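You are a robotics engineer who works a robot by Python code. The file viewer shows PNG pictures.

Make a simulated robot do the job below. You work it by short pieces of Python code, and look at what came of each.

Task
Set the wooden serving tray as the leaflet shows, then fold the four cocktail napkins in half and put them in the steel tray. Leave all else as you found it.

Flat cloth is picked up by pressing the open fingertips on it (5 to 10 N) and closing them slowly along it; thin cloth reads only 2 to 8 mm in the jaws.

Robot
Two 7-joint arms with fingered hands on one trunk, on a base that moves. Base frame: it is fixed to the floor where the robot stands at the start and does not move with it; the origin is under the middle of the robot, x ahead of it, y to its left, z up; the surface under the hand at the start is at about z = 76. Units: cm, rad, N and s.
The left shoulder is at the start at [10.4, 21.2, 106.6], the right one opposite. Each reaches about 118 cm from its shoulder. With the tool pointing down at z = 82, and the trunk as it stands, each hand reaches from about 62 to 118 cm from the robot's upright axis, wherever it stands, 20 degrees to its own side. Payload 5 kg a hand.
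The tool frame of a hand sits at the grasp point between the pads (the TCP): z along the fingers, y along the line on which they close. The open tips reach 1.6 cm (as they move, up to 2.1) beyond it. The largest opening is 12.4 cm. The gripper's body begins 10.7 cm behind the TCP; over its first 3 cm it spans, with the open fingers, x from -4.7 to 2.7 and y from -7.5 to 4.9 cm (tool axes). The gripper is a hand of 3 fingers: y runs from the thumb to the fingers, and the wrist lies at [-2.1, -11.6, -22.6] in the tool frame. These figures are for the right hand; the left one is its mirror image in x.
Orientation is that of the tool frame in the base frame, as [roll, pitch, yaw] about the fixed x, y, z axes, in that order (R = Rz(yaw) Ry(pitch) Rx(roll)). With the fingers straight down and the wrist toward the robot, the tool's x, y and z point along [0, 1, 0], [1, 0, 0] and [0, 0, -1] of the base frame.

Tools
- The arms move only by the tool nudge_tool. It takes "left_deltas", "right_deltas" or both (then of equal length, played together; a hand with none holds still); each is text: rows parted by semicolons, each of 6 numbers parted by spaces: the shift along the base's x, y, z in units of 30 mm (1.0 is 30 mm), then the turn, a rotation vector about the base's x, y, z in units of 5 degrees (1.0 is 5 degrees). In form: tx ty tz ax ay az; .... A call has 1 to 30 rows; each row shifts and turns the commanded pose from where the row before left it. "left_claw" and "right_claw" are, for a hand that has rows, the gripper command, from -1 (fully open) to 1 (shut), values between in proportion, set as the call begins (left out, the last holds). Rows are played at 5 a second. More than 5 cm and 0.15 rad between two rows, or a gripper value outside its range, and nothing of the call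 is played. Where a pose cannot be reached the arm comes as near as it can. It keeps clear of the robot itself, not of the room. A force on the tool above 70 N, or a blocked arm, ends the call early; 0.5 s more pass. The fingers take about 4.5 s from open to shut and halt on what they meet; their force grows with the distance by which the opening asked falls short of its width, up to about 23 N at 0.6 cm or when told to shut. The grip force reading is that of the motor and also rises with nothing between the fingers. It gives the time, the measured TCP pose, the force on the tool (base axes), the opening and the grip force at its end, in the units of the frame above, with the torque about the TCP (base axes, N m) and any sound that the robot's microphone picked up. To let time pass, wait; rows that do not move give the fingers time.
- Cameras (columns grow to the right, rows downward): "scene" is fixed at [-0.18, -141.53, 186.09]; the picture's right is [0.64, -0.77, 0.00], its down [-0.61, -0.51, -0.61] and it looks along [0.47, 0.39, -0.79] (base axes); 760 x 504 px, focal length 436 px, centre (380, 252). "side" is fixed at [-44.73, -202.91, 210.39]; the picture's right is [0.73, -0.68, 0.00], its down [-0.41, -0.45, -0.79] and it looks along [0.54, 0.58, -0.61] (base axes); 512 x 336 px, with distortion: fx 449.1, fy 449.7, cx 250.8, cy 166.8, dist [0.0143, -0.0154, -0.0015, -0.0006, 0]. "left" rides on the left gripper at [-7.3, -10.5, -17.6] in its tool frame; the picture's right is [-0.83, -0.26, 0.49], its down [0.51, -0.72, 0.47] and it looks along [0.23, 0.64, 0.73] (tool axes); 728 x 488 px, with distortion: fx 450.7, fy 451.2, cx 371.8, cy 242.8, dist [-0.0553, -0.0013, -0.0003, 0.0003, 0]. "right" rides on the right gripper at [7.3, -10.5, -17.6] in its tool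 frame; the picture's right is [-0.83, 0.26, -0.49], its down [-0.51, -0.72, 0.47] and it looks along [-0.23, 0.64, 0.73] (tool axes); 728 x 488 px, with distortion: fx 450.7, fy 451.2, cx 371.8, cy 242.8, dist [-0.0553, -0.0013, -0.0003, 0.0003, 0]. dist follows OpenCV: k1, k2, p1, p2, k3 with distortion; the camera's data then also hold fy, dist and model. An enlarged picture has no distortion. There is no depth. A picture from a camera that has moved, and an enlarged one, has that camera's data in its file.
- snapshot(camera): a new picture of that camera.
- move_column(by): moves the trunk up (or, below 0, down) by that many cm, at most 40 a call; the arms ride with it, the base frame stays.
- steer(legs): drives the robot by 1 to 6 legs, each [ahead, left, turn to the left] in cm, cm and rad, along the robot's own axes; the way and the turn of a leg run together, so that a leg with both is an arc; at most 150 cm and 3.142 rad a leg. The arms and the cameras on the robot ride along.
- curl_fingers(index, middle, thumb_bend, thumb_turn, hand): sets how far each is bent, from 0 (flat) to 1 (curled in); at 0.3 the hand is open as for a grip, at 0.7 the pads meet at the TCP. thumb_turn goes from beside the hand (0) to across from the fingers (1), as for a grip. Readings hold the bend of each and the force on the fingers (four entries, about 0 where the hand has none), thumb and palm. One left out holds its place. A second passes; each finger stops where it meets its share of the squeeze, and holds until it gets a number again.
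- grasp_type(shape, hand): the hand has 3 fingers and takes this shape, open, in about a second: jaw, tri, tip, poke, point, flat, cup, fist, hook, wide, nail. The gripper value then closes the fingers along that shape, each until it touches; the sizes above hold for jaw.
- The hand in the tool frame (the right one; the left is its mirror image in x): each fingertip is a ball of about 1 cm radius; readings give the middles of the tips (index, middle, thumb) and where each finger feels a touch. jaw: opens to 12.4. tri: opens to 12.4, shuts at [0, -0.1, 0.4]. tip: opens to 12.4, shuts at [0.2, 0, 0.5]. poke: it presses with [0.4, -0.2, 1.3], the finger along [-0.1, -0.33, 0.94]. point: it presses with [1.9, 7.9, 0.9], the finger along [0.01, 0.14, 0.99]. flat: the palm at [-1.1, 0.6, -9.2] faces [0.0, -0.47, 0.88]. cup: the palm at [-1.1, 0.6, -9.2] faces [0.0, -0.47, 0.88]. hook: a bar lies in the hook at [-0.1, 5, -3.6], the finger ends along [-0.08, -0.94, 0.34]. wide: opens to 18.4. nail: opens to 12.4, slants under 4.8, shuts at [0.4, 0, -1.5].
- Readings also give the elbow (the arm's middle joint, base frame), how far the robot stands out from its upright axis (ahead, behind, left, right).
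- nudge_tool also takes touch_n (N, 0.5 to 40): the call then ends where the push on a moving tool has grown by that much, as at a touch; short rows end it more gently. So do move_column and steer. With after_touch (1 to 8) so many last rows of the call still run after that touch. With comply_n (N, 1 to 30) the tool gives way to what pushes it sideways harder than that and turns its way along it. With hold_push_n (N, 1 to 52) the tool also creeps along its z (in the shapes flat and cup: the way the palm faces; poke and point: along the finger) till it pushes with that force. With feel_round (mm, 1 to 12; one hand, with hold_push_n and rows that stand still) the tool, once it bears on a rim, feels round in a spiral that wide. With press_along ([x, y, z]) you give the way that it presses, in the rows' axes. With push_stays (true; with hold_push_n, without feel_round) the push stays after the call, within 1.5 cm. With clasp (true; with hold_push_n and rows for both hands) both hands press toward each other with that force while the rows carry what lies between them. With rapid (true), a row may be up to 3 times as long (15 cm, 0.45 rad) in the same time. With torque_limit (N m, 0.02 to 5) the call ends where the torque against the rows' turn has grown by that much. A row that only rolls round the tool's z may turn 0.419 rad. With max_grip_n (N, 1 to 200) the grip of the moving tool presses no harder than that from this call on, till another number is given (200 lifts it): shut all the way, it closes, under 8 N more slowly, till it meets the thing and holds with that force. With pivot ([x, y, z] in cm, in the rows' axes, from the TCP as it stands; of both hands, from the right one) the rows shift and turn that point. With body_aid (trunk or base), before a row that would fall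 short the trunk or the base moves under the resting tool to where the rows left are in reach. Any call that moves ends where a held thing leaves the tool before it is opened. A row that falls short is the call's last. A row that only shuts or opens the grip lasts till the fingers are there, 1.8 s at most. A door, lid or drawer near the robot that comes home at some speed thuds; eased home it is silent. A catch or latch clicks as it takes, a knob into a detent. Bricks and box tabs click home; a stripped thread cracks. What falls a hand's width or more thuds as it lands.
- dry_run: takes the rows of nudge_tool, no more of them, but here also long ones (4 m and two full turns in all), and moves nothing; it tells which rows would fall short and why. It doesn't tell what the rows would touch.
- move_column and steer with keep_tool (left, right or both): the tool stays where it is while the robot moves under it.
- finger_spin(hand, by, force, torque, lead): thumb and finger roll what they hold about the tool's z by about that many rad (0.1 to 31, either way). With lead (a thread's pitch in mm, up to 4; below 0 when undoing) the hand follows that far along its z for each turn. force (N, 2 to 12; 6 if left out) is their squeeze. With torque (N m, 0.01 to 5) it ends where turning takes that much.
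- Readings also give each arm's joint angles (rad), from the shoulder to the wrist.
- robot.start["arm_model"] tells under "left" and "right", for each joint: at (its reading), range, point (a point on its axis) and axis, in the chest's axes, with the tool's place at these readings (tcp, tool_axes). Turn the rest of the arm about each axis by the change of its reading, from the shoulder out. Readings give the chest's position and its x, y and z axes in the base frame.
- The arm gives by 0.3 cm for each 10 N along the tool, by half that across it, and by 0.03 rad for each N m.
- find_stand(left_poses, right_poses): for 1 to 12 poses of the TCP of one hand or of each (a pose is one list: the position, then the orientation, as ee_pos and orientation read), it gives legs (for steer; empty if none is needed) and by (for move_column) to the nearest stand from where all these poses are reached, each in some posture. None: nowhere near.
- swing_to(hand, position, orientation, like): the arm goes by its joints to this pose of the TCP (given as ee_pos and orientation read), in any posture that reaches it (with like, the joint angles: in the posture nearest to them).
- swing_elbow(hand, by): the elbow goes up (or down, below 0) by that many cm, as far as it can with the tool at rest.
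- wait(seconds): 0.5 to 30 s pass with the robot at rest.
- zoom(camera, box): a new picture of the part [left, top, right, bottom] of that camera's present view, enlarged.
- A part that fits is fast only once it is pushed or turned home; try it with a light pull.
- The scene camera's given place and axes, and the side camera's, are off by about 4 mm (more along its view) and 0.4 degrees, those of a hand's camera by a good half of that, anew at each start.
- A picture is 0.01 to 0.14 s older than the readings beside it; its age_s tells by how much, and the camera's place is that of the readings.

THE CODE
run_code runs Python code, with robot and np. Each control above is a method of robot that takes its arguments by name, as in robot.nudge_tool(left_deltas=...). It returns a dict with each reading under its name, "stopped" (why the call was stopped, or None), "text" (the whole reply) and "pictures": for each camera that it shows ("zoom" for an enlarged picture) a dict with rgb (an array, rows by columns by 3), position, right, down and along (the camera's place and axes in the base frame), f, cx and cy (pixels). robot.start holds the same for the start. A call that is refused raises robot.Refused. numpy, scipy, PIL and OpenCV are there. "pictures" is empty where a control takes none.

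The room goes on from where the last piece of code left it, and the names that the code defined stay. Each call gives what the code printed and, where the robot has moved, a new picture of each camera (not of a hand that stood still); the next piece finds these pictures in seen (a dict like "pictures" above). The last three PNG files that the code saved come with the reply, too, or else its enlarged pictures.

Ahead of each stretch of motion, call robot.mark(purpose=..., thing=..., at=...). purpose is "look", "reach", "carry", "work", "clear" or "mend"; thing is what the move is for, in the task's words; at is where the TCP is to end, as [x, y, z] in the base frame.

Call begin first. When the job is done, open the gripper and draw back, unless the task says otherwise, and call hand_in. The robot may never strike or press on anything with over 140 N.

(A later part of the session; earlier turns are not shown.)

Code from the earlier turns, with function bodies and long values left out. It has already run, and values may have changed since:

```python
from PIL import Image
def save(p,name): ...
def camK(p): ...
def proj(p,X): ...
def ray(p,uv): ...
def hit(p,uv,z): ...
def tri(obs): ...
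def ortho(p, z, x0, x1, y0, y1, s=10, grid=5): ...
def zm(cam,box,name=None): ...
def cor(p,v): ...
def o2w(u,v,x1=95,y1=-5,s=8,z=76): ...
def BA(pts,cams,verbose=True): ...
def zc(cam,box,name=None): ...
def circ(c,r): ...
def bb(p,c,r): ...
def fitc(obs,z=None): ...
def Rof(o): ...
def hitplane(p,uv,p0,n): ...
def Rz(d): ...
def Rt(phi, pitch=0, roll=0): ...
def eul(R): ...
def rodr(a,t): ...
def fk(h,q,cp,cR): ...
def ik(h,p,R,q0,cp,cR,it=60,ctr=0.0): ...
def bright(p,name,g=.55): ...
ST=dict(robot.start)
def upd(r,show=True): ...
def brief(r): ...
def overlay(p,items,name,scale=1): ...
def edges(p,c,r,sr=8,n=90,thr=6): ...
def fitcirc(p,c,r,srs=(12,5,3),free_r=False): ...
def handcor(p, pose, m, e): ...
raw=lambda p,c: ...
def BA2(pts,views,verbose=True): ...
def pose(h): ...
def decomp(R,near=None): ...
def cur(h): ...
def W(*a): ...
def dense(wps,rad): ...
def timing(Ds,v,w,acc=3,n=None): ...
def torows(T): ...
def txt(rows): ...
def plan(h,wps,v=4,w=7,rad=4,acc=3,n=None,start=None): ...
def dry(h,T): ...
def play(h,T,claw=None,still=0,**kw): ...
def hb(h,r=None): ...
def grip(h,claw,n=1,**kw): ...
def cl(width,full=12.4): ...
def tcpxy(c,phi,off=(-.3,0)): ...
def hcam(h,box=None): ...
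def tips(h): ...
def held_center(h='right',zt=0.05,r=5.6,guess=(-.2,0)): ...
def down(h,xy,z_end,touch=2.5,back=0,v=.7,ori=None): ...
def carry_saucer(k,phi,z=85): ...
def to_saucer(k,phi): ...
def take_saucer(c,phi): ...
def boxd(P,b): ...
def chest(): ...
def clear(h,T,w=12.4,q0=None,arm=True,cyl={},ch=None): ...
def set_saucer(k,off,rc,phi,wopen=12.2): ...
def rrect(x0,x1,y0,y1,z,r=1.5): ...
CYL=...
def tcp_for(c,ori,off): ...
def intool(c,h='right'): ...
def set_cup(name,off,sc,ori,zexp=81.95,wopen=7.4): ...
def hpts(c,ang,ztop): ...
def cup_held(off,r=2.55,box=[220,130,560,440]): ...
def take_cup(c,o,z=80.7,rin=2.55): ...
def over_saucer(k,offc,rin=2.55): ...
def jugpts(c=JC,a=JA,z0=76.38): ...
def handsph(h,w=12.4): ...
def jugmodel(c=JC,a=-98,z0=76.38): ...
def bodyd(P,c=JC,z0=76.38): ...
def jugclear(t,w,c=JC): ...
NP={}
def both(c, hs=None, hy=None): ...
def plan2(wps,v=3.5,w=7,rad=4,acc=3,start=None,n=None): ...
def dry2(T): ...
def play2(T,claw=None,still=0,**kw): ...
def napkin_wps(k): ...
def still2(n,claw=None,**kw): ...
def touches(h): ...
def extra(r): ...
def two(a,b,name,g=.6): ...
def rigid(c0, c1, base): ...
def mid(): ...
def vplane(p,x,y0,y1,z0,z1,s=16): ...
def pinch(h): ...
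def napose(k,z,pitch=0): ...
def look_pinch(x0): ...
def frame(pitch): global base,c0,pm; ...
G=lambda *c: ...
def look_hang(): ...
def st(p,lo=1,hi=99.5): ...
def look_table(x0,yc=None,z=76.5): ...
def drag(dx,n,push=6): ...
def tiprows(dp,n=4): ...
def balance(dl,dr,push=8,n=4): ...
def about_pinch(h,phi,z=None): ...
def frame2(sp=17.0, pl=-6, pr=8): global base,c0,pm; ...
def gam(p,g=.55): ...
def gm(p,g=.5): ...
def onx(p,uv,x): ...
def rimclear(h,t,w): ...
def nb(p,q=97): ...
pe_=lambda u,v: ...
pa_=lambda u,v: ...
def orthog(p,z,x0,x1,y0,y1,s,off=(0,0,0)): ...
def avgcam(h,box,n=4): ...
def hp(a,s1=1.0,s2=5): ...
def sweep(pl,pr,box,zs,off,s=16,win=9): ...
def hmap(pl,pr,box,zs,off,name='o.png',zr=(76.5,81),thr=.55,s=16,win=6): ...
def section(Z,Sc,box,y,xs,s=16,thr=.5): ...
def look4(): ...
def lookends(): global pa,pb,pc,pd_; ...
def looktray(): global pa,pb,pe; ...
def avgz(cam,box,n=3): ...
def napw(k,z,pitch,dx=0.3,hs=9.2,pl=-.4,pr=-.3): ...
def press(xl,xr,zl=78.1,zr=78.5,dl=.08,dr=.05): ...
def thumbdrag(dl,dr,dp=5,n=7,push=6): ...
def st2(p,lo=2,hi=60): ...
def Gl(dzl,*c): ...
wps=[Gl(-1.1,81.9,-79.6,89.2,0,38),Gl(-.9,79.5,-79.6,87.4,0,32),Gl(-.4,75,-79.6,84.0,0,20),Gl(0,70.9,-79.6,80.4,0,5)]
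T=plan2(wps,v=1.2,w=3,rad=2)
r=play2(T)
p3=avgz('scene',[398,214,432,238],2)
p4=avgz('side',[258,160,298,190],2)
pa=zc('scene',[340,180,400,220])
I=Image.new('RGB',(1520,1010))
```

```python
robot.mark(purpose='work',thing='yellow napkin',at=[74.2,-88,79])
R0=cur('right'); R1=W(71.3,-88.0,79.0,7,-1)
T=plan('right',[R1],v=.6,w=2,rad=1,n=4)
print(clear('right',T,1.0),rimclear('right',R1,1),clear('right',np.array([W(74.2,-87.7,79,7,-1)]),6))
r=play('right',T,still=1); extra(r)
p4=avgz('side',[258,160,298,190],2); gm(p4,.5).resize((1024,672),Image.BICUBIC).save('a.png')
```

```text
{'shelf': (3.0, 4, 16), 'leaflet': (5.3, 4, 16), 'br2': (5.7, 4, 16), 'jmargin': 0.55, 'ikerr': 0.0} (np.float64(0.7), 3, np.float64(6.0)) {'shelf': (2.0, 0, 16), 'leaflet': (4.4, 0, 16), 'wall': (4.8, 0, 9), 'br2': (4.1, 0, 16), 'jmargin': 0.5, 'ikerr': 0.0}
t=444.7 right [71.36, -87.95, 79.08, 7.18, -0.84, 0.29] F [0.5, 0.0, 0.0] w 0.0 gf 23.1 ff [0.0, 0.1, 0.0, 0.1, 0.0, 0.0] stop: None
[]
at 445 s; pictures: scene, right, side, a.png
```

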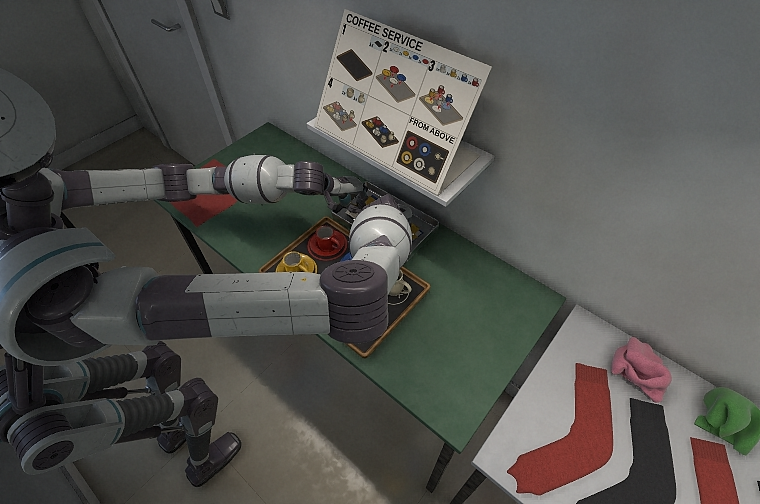

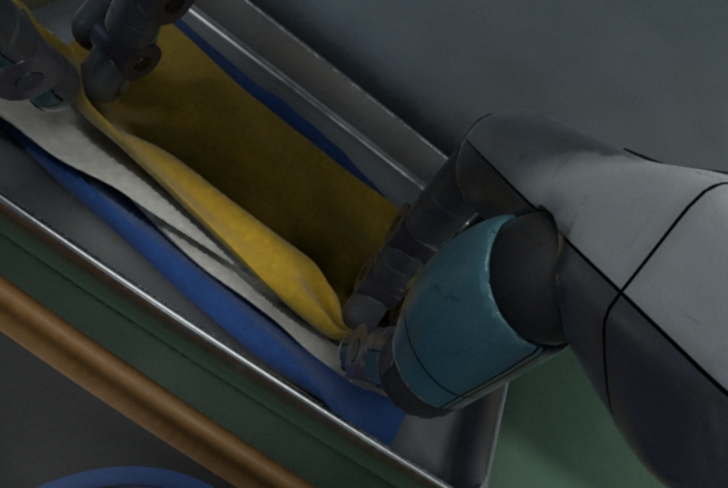

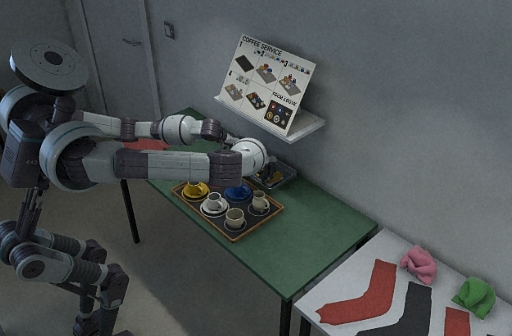

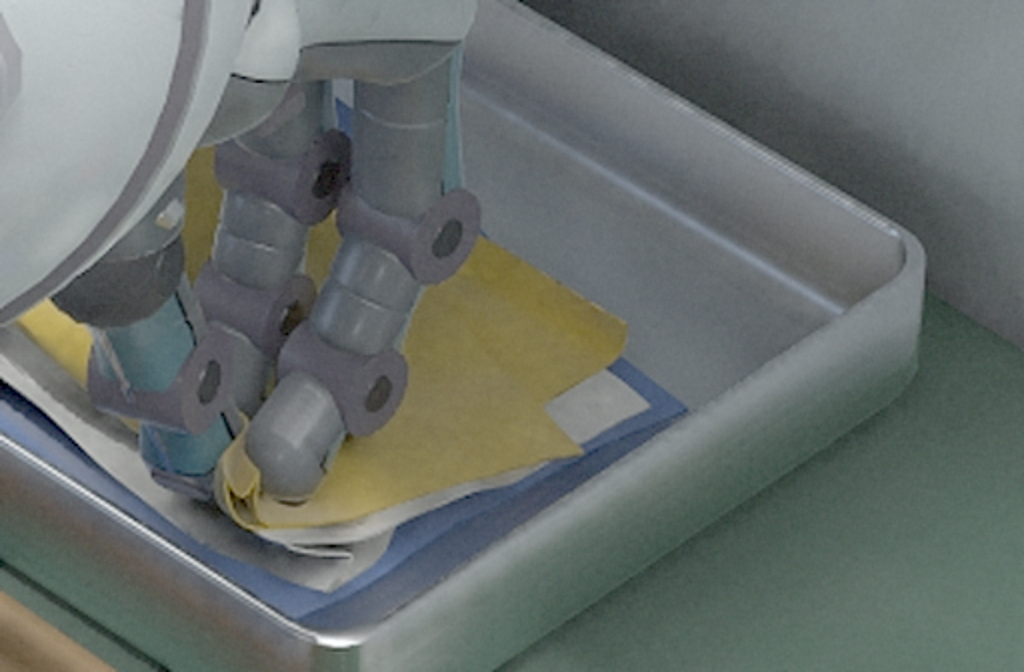

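```python
rr=np.zeros((11,6)); rr[0:9,0]=2.7/27; rr[0:9,1]=.45/27; rr[0:2,2]=-.25/6
r=upd(robot.nudge_tool(right_deltas=txt(rr),right_claw=cl(5.3)),False); hb('right',r); extra(r); print(tips('right'))
p4=avgz('side',[258,160,298,190],2); p3=avgz('scene',[398,214,432,238],2)
I=Image.new('RGB',(1520,1010)); I.paste(nb(hcam('left',[480,20,728,220])),(0,0)); I.paste(nb(hcam('right',[200,200,480,460])),(760,0)); I.paste(gm(p3,.5),(0,505)); I.paste(gm(p4,.5).resize((760,504),Image.BICUBIC),(760,505)); I.save('a.png')
```

```text
t=447.0 right [74.03, -87.57, 78.76, 7.18, -0.84, 0.23] F [0.3, 0.1, -0.6] w 5.28 gf 0.1 ff [0.0, 0.0, 0.0, 0.1, 0.1, 0.0] stop: None
['left_mean force: [-0.05, 0.25, 0.09]', 'right_mean force: [0.19, -0.09, -0.59]']
[[ 77.52951102 -86.29065221  78.18026571]
 [ 77.81441546 -88.69455311  78.34085812]
 [ 70.34361872 -88.03262155  78.42418103]]
at 447 s; pictures: scene, right, side, a.png
```

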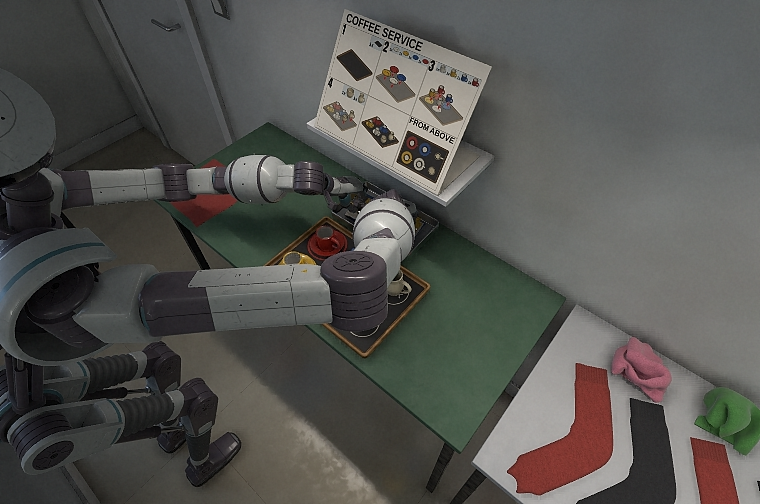

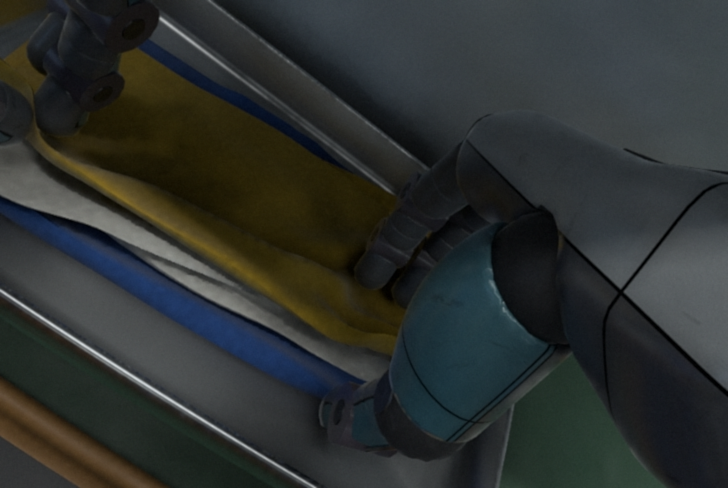

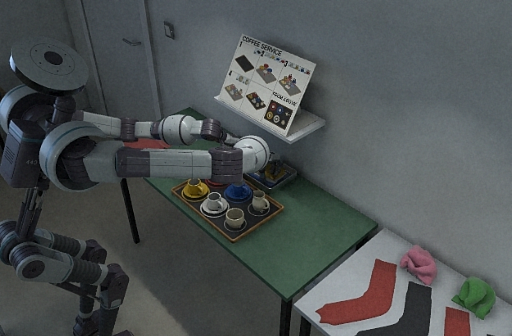

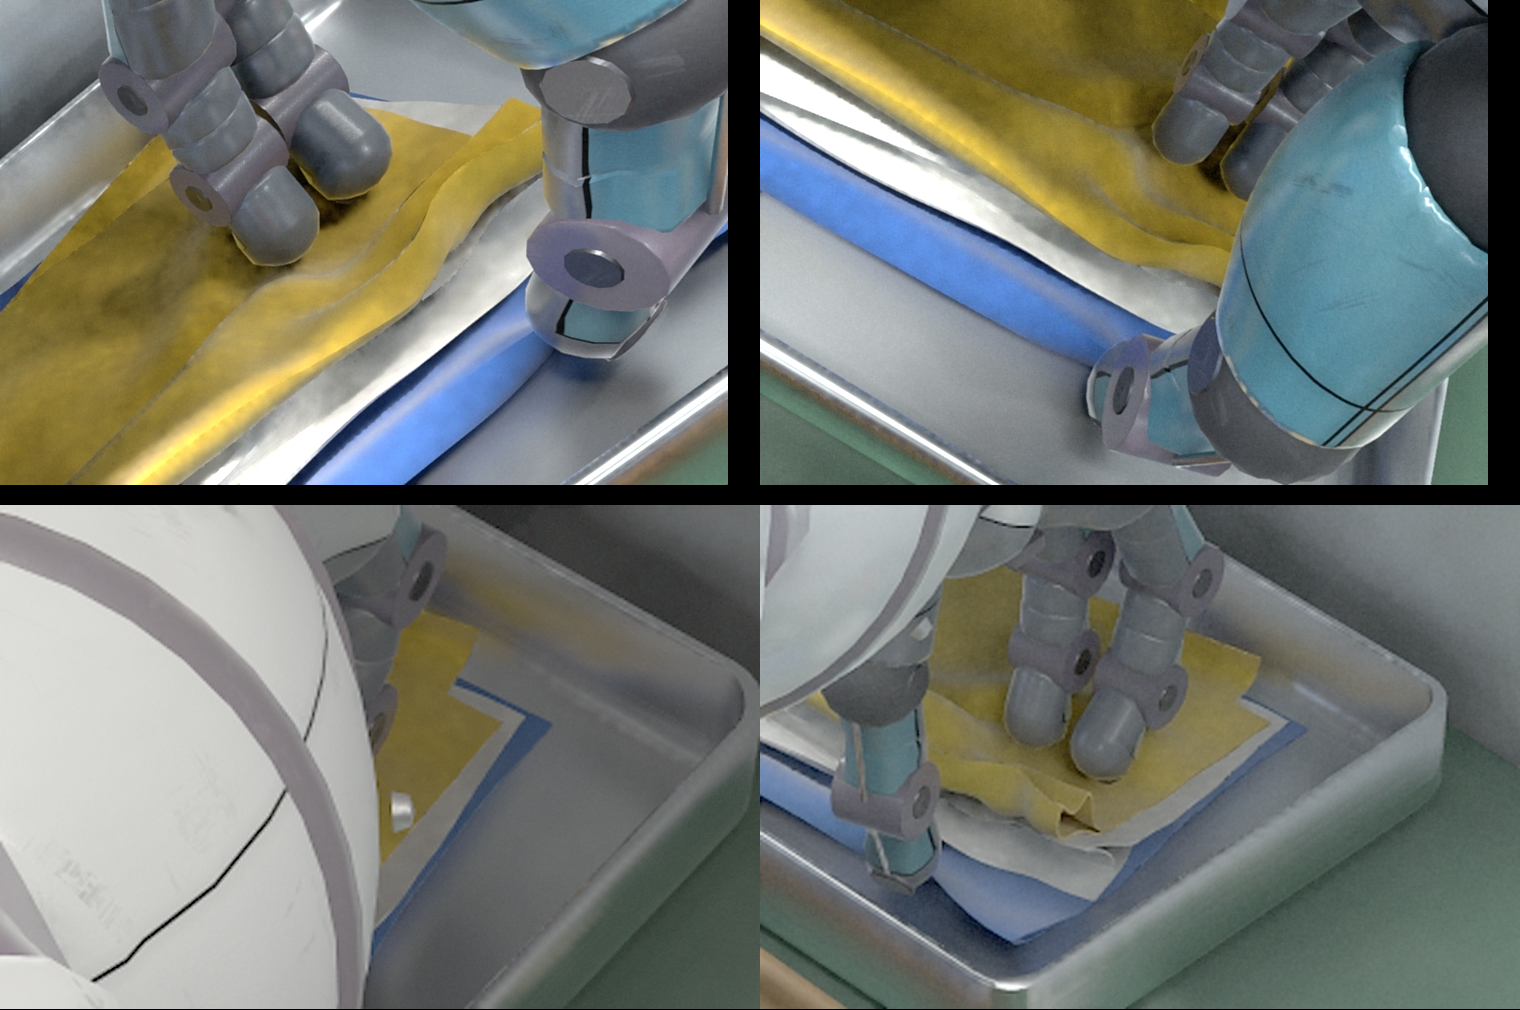

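```python
k=512/760
for n,a,b in[('y top',(503,722),(1270,722)),('y bottom',(478,630),(1260,657)),('white',(526,714),(1288,724)),('blue',(552,724),(1307,728))]:
    X,e=tri([(p3,(a[0],a[1]-505)),(p4,((b[0]-760)*k,(b[1]-505)*k))]); print(n,X.round(1),e)
for n,b in[('blue nose',(1018,944)),('white nose',(1100,902)),('y nose',(1058,836)),('y ridge2',(1090,795))]:
    print(n,[hit(p4,((b[0]-760)*k,(b[1]-505)*k),z).round(1) for z in(77,78,79)])
look_table(58,-80,z=77.6)
```

```text
y top [ 82.9 -89.8  76.7] [array([-2.1,  1.1]), array([ 1.3, -0.8])]
y bottom [ 83.9 -88.4  77.8] [array([-0.8,  0.3]), array([ 0.6, -0.4])]
white [ 83.8 -89.8  76.2] [array([-3.3,  1.9]), array([ 1.9, -1.1])]
blue [ 83.8 -90.5  76.5] [array([-1.6,  0.8]), array([ 1.1, -0.7])]
blue nose [array([ 70.1, -92.1,  77. ]), array([ 69.3, -93. ,  78. ]), array([ 68.4, -93.8,  79. ])]
white nose [array([ 73.1, -92.4,  77. ]), array([ 72.3, -93.2,  78. ]), array([ 71.4, -94.1,  79. ])]
y nose [array([ 74.4, -89.5,  77. ]), array([ 73.5, -90.4,  78. ]), array([ 72.6, -91.2,  79. ])]
y ridge2 [array([ 76.4, -88.8,  77. ]), array([ 75.5, -89.7,  78. ]), array([ 74.6, -90.5,  79. ])]
at 447 s; pictures: c.png
```

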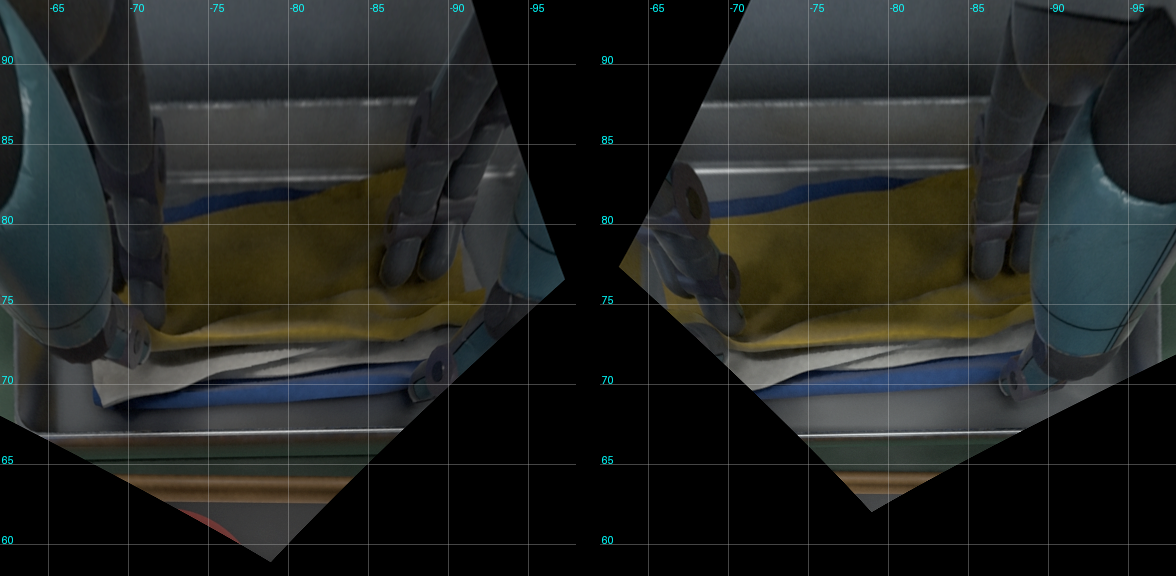

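```python
wps=[W(74.0,-87.6,81.2,7,7),W(75.9,-87.6,81.2,7,8),W(75.9,-87.6,79.3,7,-1)]
T=plan('right',wps,v=.9,w=3,rad=.8)
print(len(T),dry('right',T).split('\n')[0],clear('right',T,3))
for c in wps: print(clear('right',np.array([c]),3))
```

```text
10 every row is in reach {'shelf': (1.5, 8, 16), 'leaflet': (3.9, 8, 16), 'wall': (3.5, 9, 9), 'br2': (3.2, 9, 16), 'jmargin': 0.58, 'ikerr': 0.0}
{'shelf': (2.9, 0, 16), 'leaflet': (5.0, 0, 16), 'wall': (5.9, 0, 9), 'br2': (5.8, 0, 16), 'jmargin': 0.61, 'ikerr': 0.0}
{'shelf': (2.3, 0, 16), 'leaflet': (4.6, 0, 16), 'wall': (4.1, 0, 9), 'br2': (4.8, 0, 16), 'jmargin': 0.61, 'ikerr': 0.0}
{'shelf': (1.5, 0, 16), 'leaflet': (3.9, 0, 16), 'wall': (3.5, 0, 9), 'br2': (3.2, 0, 16), 'jmargin': 0.59, 'ikerr': 0.0}
at 447 s; pictures: scene, side
```

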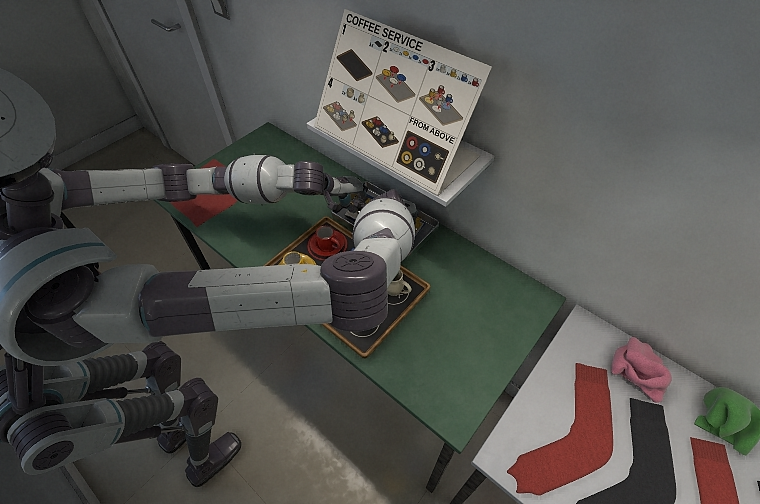

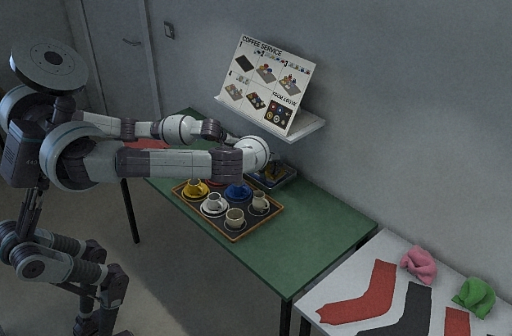

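```python
robot.mark(purpose='work',thing='yellow napkin',at=[75.9,-87.6,78.7])
T=plan('right',[W(74.0,-87.6,81.2,7,7)],v=1.2,w=4,rad=.8,n=3); play('right',T)
T=plan('right',[W(75.9,-87.6,81.2,7,8),W(76.0,-87.6,78.65,7,-1.2)],v=.7,w=2.5,rad=.8,n=11)
r=play('right',T,claw=cl(2.4),still=2); extra(r); print(tips('right'),ST['right_wrist_torque'])
def lookR():
    global p3,p4
    p4=avgz('side',[258,160,298,190],2); p3=avgz('scene',[398,214,432,238],2)
    I=Image.new('RGB',(1520,1010)); I.paste(nb(hcam('left',[480,20,728,220])),(0,0)); I.paste(nb(hcam('right',[200,200,480,460])),(760,0)); I.paste(gm(p3,.5),(0,505)); I.paste(gm(p4,.5).resize((760,504),Image.BICUBIC),(760,505)); I.save('a.png')
lookR()
```

```text
t=448.1 right [74.03, -87.55, 81.2, 7.12, 6.97, -0.0] F [0.5, 0.4, -0.6] w 5.28 gf 0.0 ff [0.0, 0.1, 0.0, 0.0, 0.0, 0.0] stop: None
t=450.7 right [76.0, -87.57, 78.68, 6.89, -1.29, -0.06] F [0.6, -0.3, 0.5] w 2.28 gf 0.1 ff [0.1, 0.1, 0.0, 0.1, 0.0, 0.0] stop: None
['left_mean force: [-0.21, 0.49, -0.28]', 'right_mean force: [0.6, -0.39, 0.53]']
[[ 78.04205522 -86.46766328  78.19024065]
 [ 78.31147961 -88.96344242  78.11344882]
 [ 73.63615577 -87.99686499  78.35422899]] [0.03, 0.02, 0.04]
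at 451 s; pictures: scene, right, side, a.png
```

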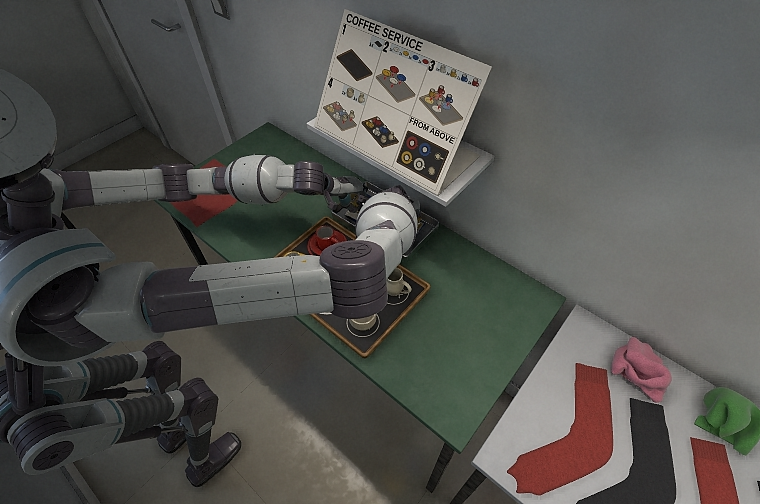

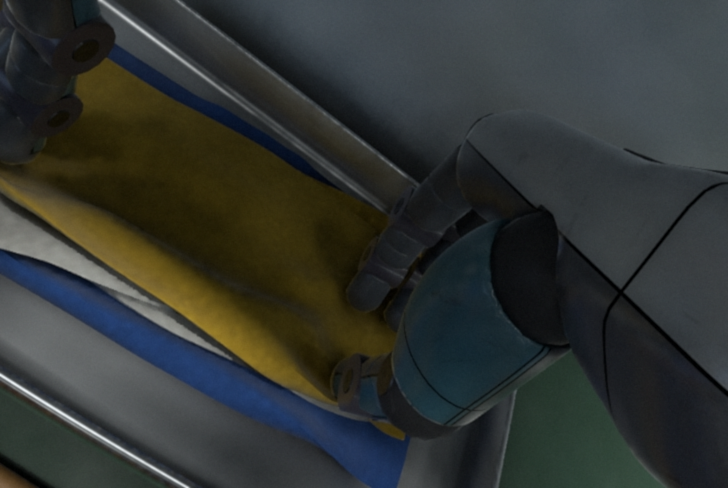

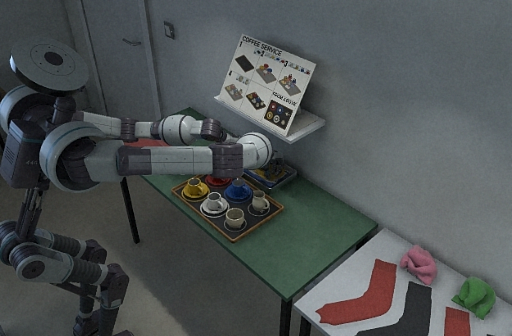

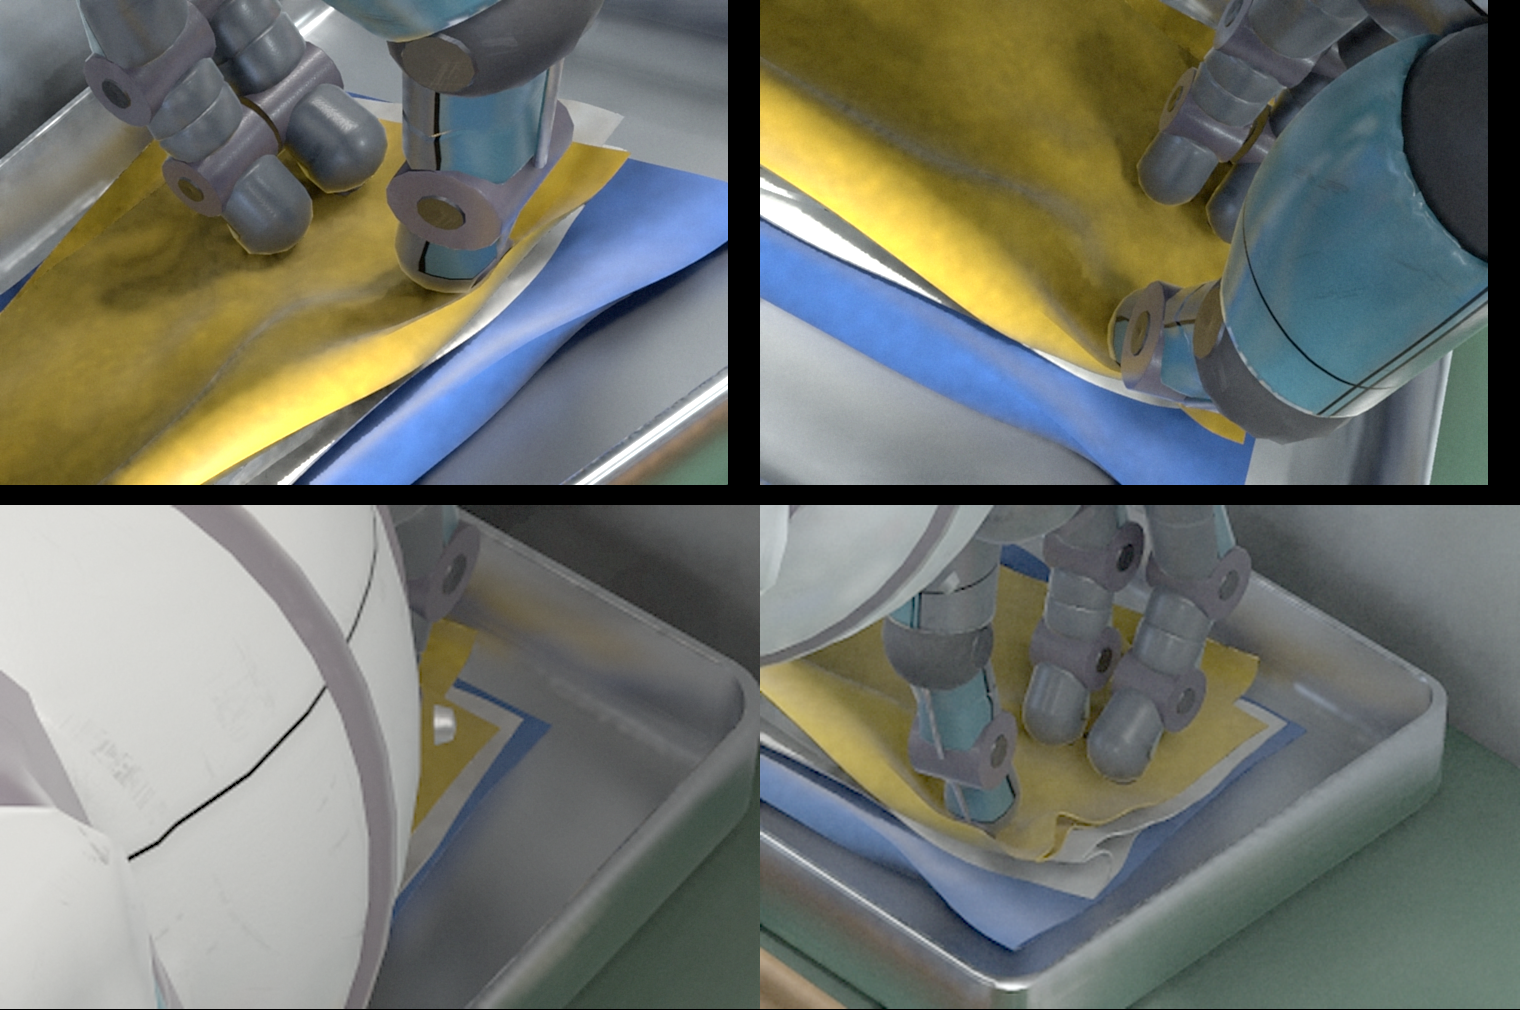

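```python
rr=np.zeros((6,6)); rr[0:4,0]=-1.75/12
r=upd(robot.nudge_tool(right_deltas=txt(rr),right_claw=cl(3.9)),False); hb('right',r); extra(r); print(tips('right'))
lookR()
```

```text
t=452.0 right [74.24, -87.62, 78.67, 6.88, -1.18, -0.11] F [0.5, -0.1, -0.1] w 3.84 gf 0.0 ff [0.0, 0.0, 0.1, 0.1, 0.0, 0.0] stop: None
['left_mean force: [-0.23, 0.58, -0.24]', 'right_mean force: [0.37, 0.0, -0.16]']
[[ 76.95588203 -86.51754985  78.08009455]
 [ 77.31848781 -88.85088356  78.09316511]
 [ 71.24412641 -88.06310104  78.34242876]]
at 452 s; pictures: scene, right, side, a.png
```

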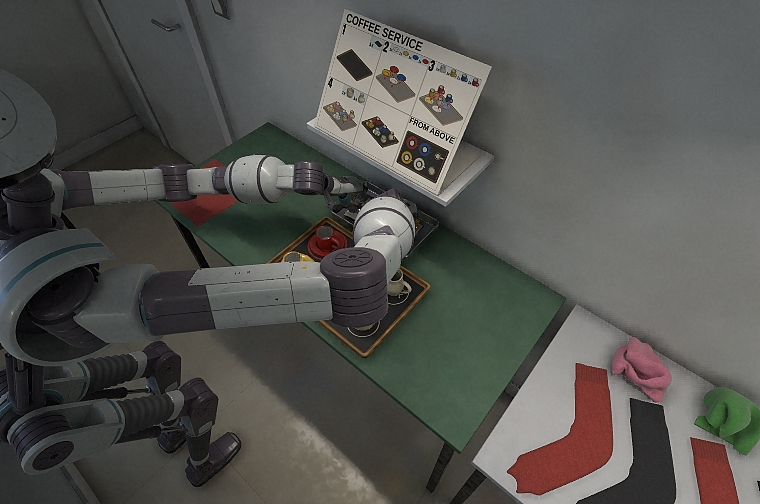

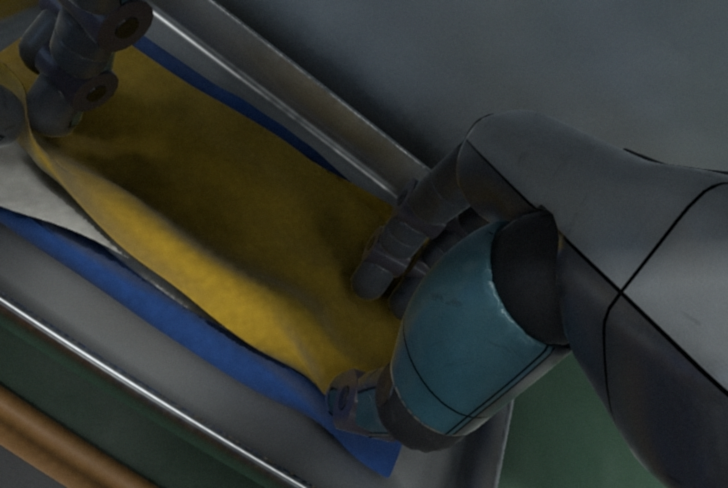

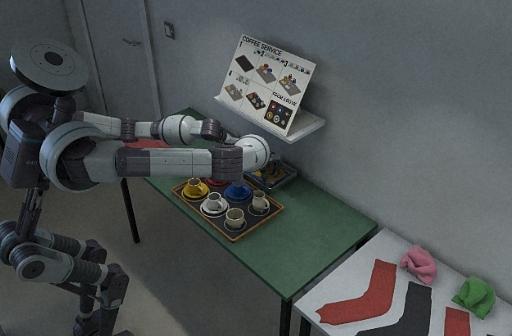

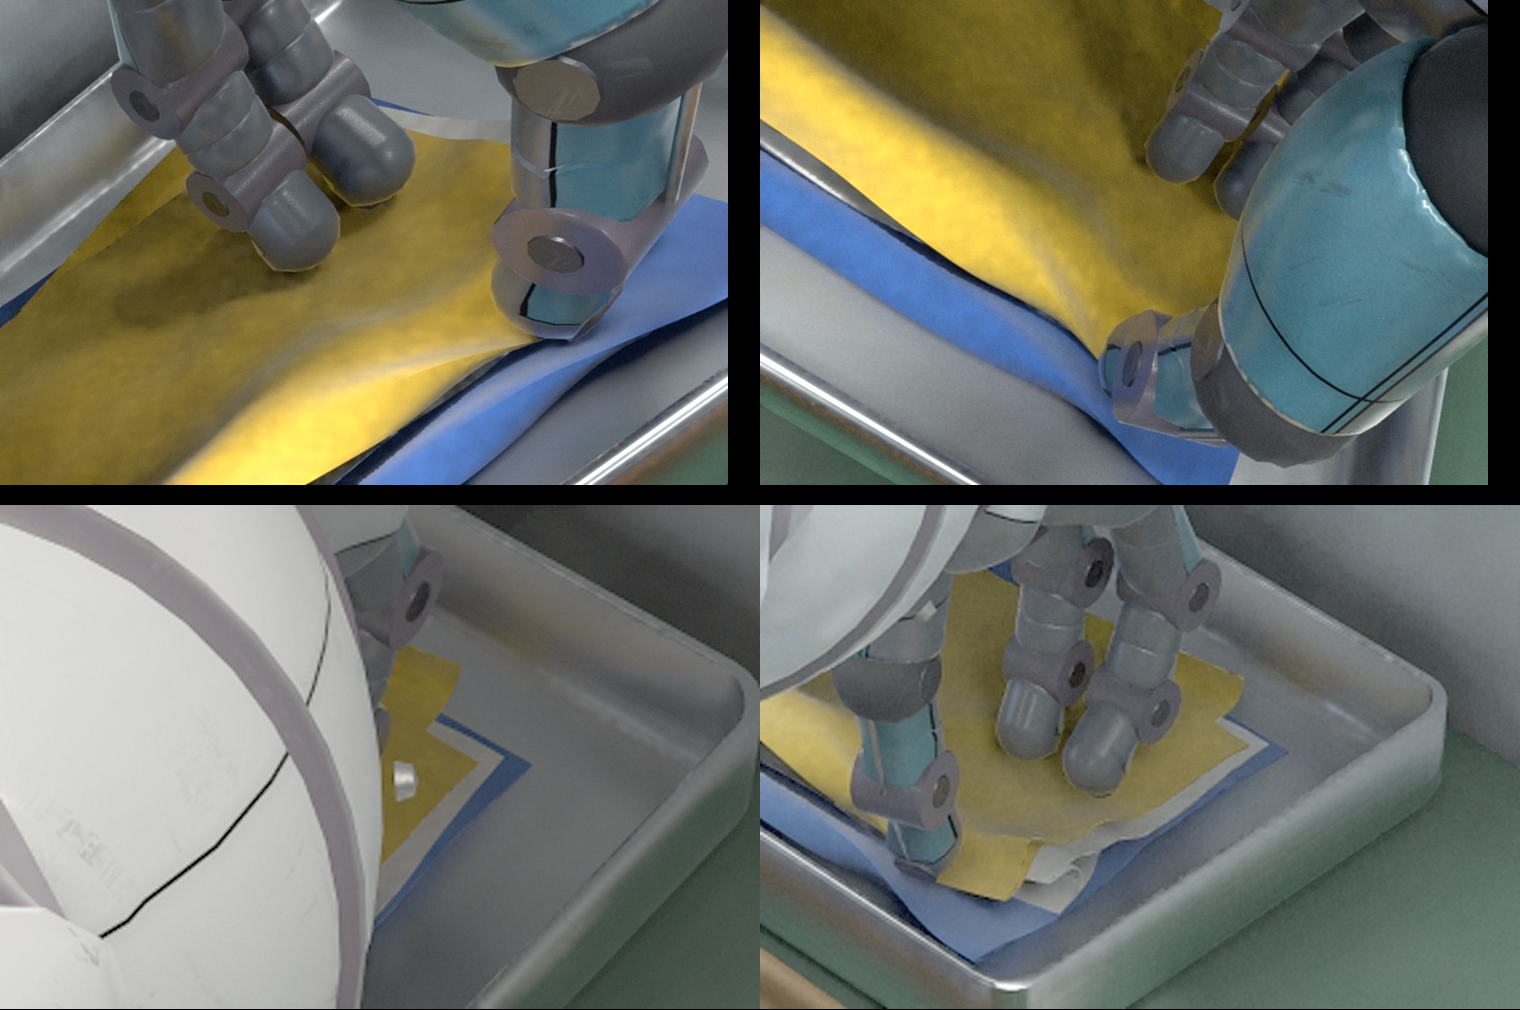

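```python
robot.mark(purpose='clear',thing='yellow napkin',at=[71,-79,85.5])
wps=[{'left':cur('left')+[.7,0,-.2,0,0,0],'right':W(73.8,-87.8,80.8,7,6)}]
T=plan2(wps,v=.6,w=2,rad=1,n=6)
r=upd(robot.nudge_tool(left_deltas=txt(torows(T['left'])),right_deltas=txt(torows(T['right'])),left_claw=cl(3.6)),False); hb('left'); hb('right',r)
wps=[both((72,-79.4,83,0,12),8.9,7),both((71,-79,85.8,0,22),9.4,7)]
T=plan2(wps,v=1.8,w=4,rad=2)
print(clear('right',T['right'],3.9),clear('left',T['left'],3.6))
r=play2(T)
looktray()
```

```text
t=453.6 left [70.79, -70.72, 80.35, -8.08, 5.02, 0.81] F [-0.3, 0.1, 0.1] w 3.44 gf 0.1 ff [0.1, 0.0, 0.1, 0.0, 0.0, 0.1] stop: None
t=453.6 right [73.79, -87.75, 80.82, 6.86, 5.88, 0.23] F [0.6, 0.2, -0.7] w 3.84 gf 0.1 ff [0.0, 0.0, 0.1, 0.0, 0.0, 0.0] stop: None
{'shelf': (2.9, 0, 16), 'leaflet': (5.1, 0, 16), 'wall': (5.9, 0, 9), 'br2': (5.6, 0, 16), 'jmargin': 0.59, 'ikerr': 0.0} {'shelf': (4.6, 0, 16), 'jmargin': 0.55, 'ikerr': 0.0}
t=455.5 left [71.06, -69.61, 85.76, -7.69, 21.79, 2.53] F [-0.4, 0.5, -0.4] w 3.44 gf 0.1 ff [0.0, 0.0, 0.0, 0.0, 0.1, 0.0] stop: None
t=455.5 right [70.93, -88.47, 85.73, 7.7, 22.01, -3.09] F [1.2, 0.3, -0.4] w 3.84 gf 0.1 ff [0.1, 0.1, 0.1, 0.0, 0.0, 0.0] stop: None
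at 455 s; pictures: scene, right, left, side, c.png, a.png
```

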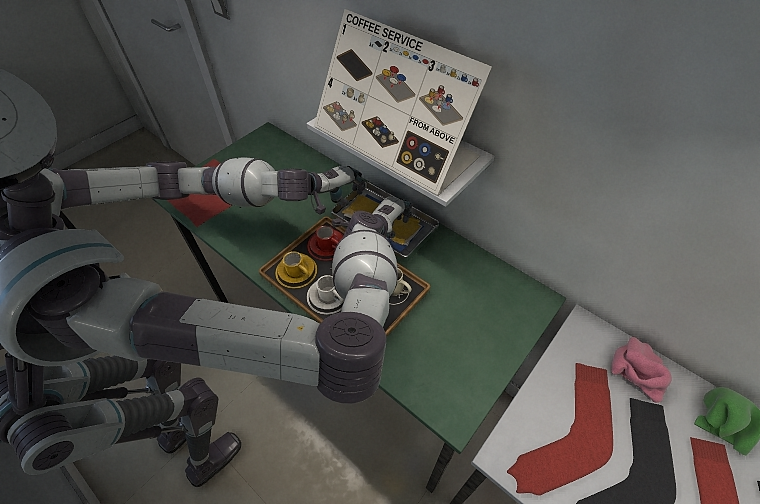

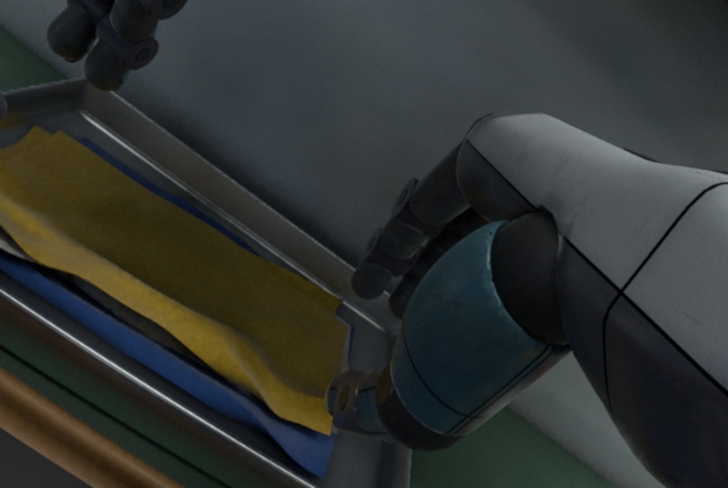

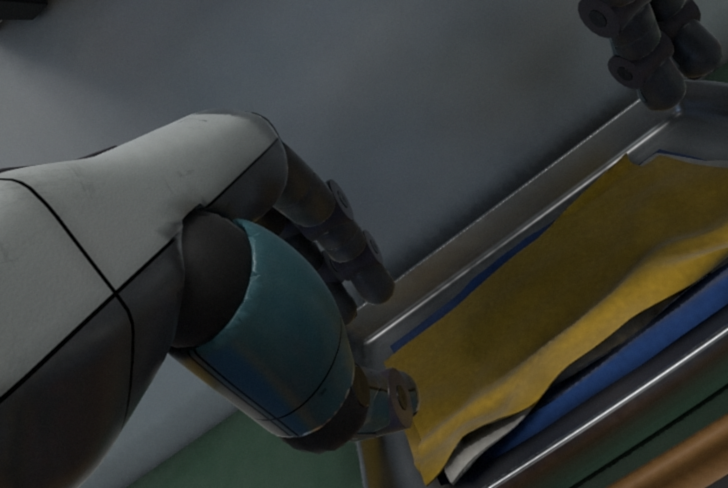

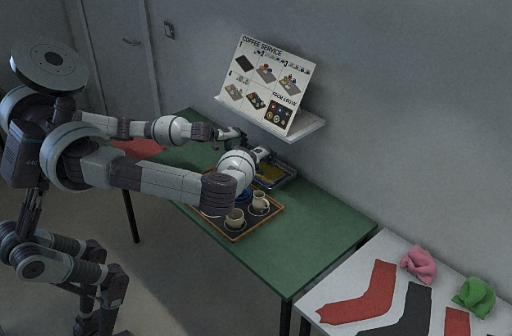

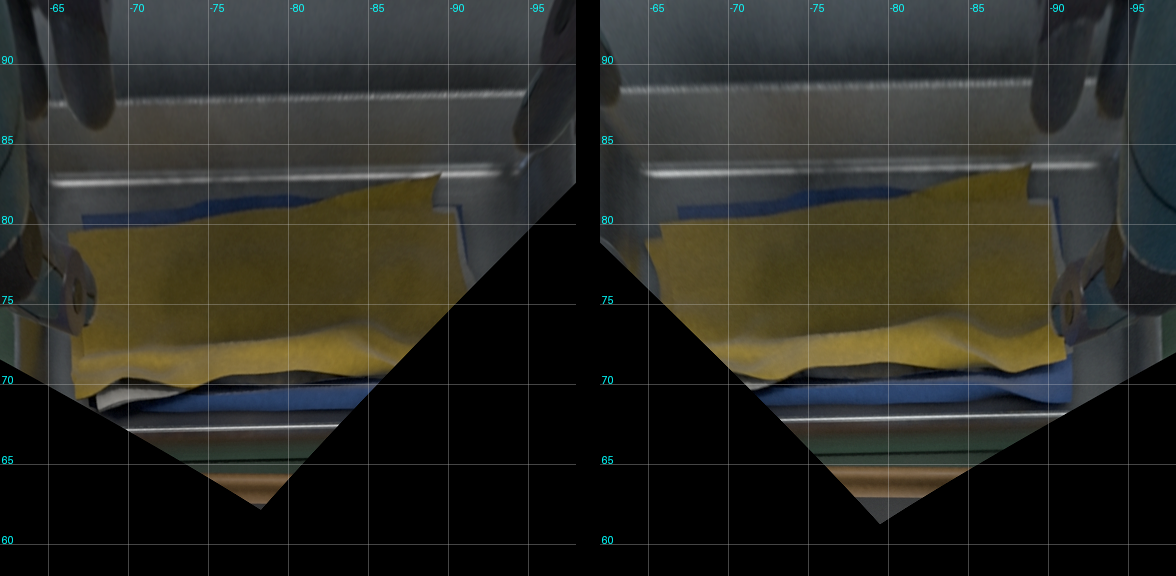

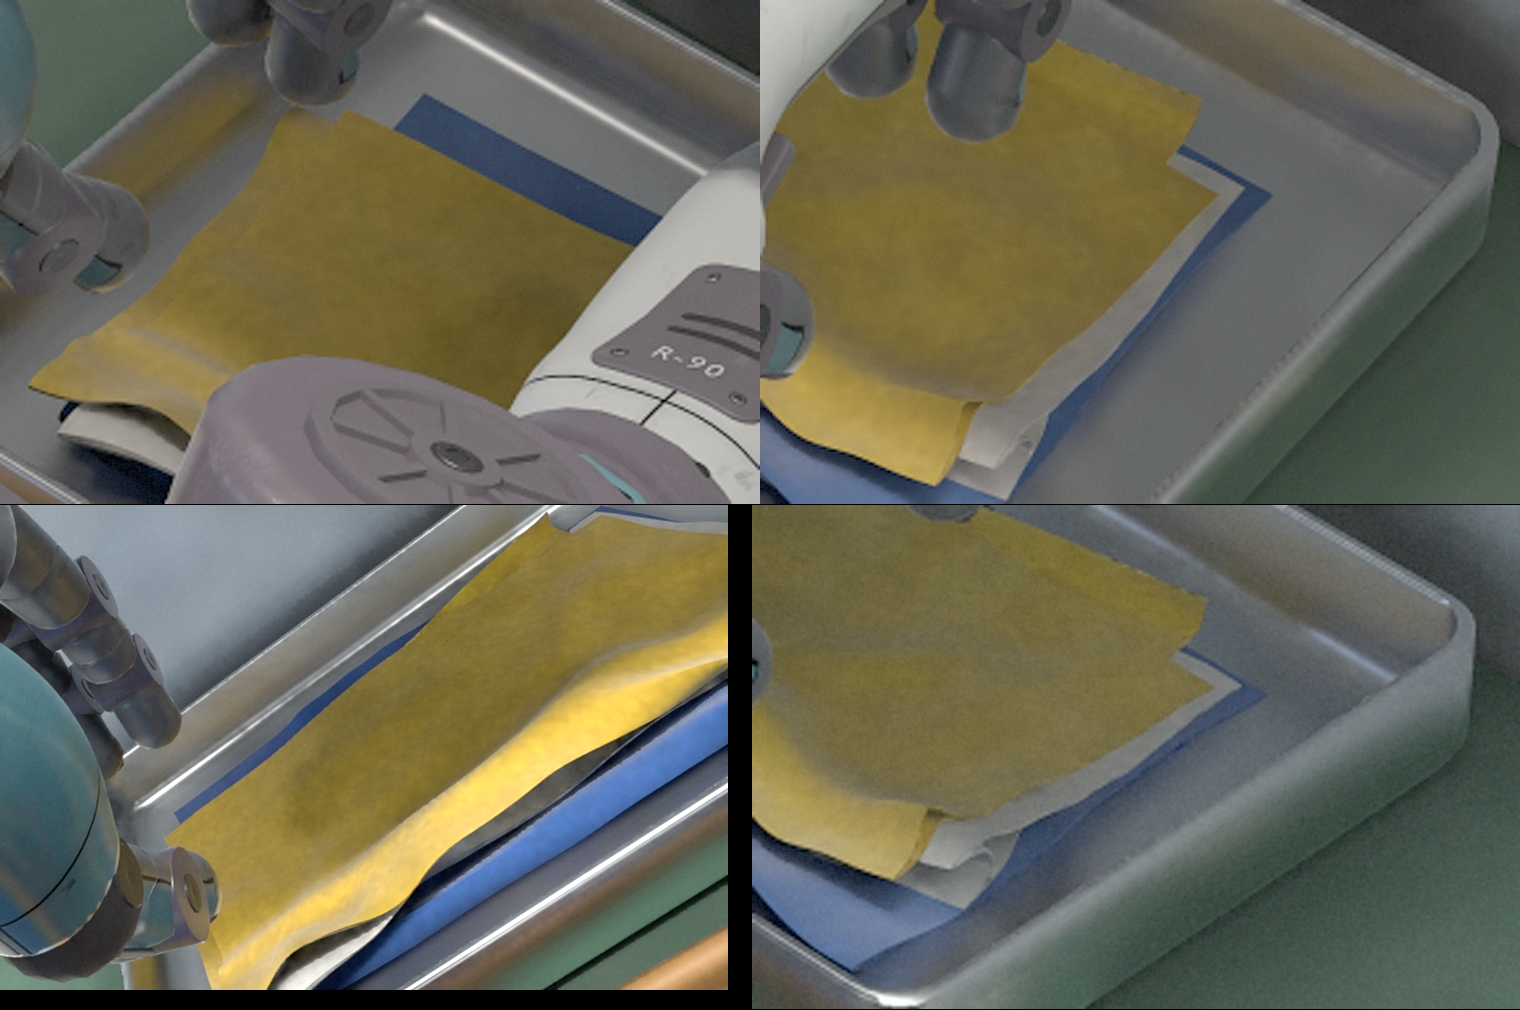

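```python
ps=zc('scene',[140,145,270,232]); pd2=zc('side',[90,115,180,175])
I=Image.new('RGB',(1300,640)); I.paste(ortho(ps,76.5,28,64,-38,-3,s=17),(0,0)); I.paste(ortho(pd2,76.5,28,64,-38,-3,s=17),(650,0)); I.point(lambda v:255*(v/255)**.7).save('o.png')
print(ST['right_elbow'],ST['left_elbow'])
```

```text
[19.89, -117.8, 118.51] [34.6, -26.31, 93.29]
at 455 s; pictures: o.png
```

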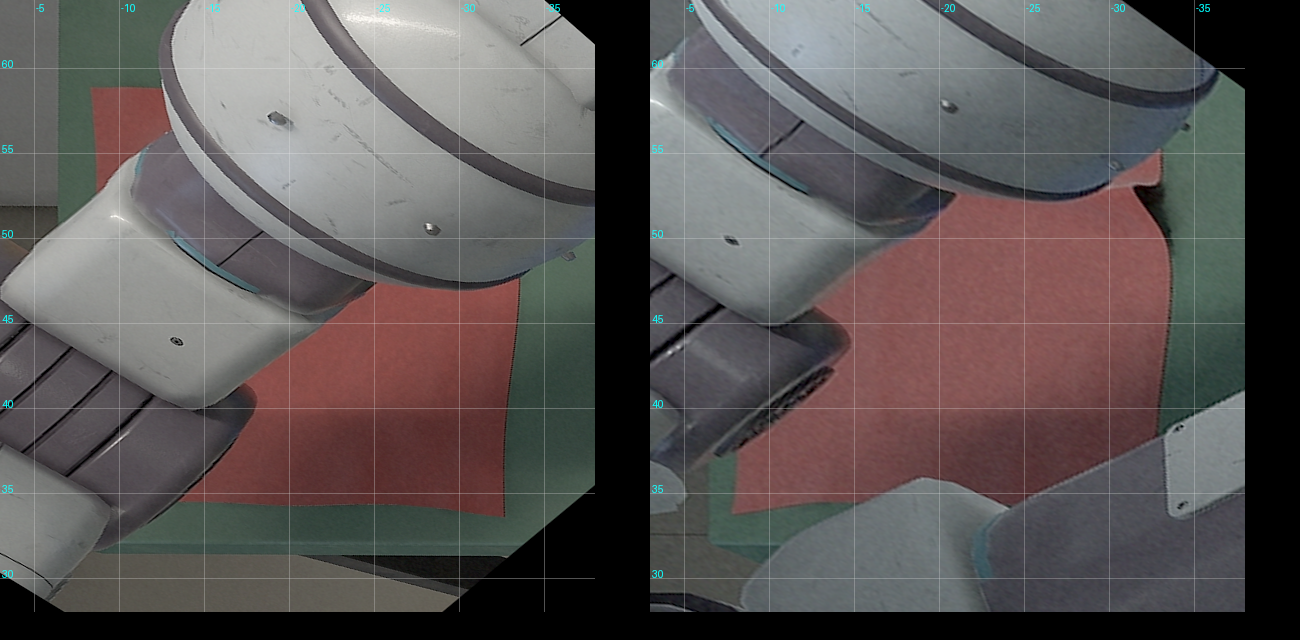

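```python
NP['red']=(46.5,-20.6,-0.35)
def napw(k,z,pitch,dx=0.2,hs=8.8):
    x,y,yaw=NP[k]; o=both((x+dx,y,z,yaw,pitch),hs,7)
    o['left'][:3]+=[0,-.5,0]; o['right'][:3]+=[.4,0,.3]
    o['left'][4]+=-.3; o['right'][4]+=-.3
    return o
wps=[both((69.5,-62,86.5,-1,24)),both((61,-42,86.5,-1,20)),napw('red',83.5,6),napw('red',79.4,0)]
T=plan2(wps,v=3.6,w=5,rad=5)
print(len(T['left']),dry2(T)); print(clear('right',T['right'],5.5,cyl=CYL),clear.q.round(2),clear('left',T['left'],5.5,cyl=CYL),clear.q.round(2))
```

```text
22 every row is in reach
left fingertips at the last pose, as now bent (base frame): [[49.4, -13.4, 78.9], [49.6, -11.0, 78.9], [43.9, -11.9, 79.0]]
right fingertips at the last pose, as now bent (base frame): [[49.9, -28.2, 79.2], [50.3, -30.6, 79.2], [44.1, -29.7, 79.3]]
{'rcup': (4.5, 7, 3), 'bcup': (5.8, 2, 3), 'jmargin': 0.27, 'ikerr': 0.0} [ 1.6   0.1  -1.52  1.84  0.45 -1.68  1.51] {'jmargin': 0.29, 'ikerr': 0.0} [ 1.07  1.51 -0.98  2.14  0.82 -0.73  0.79]
at 455 s; pictures: scene, side
```

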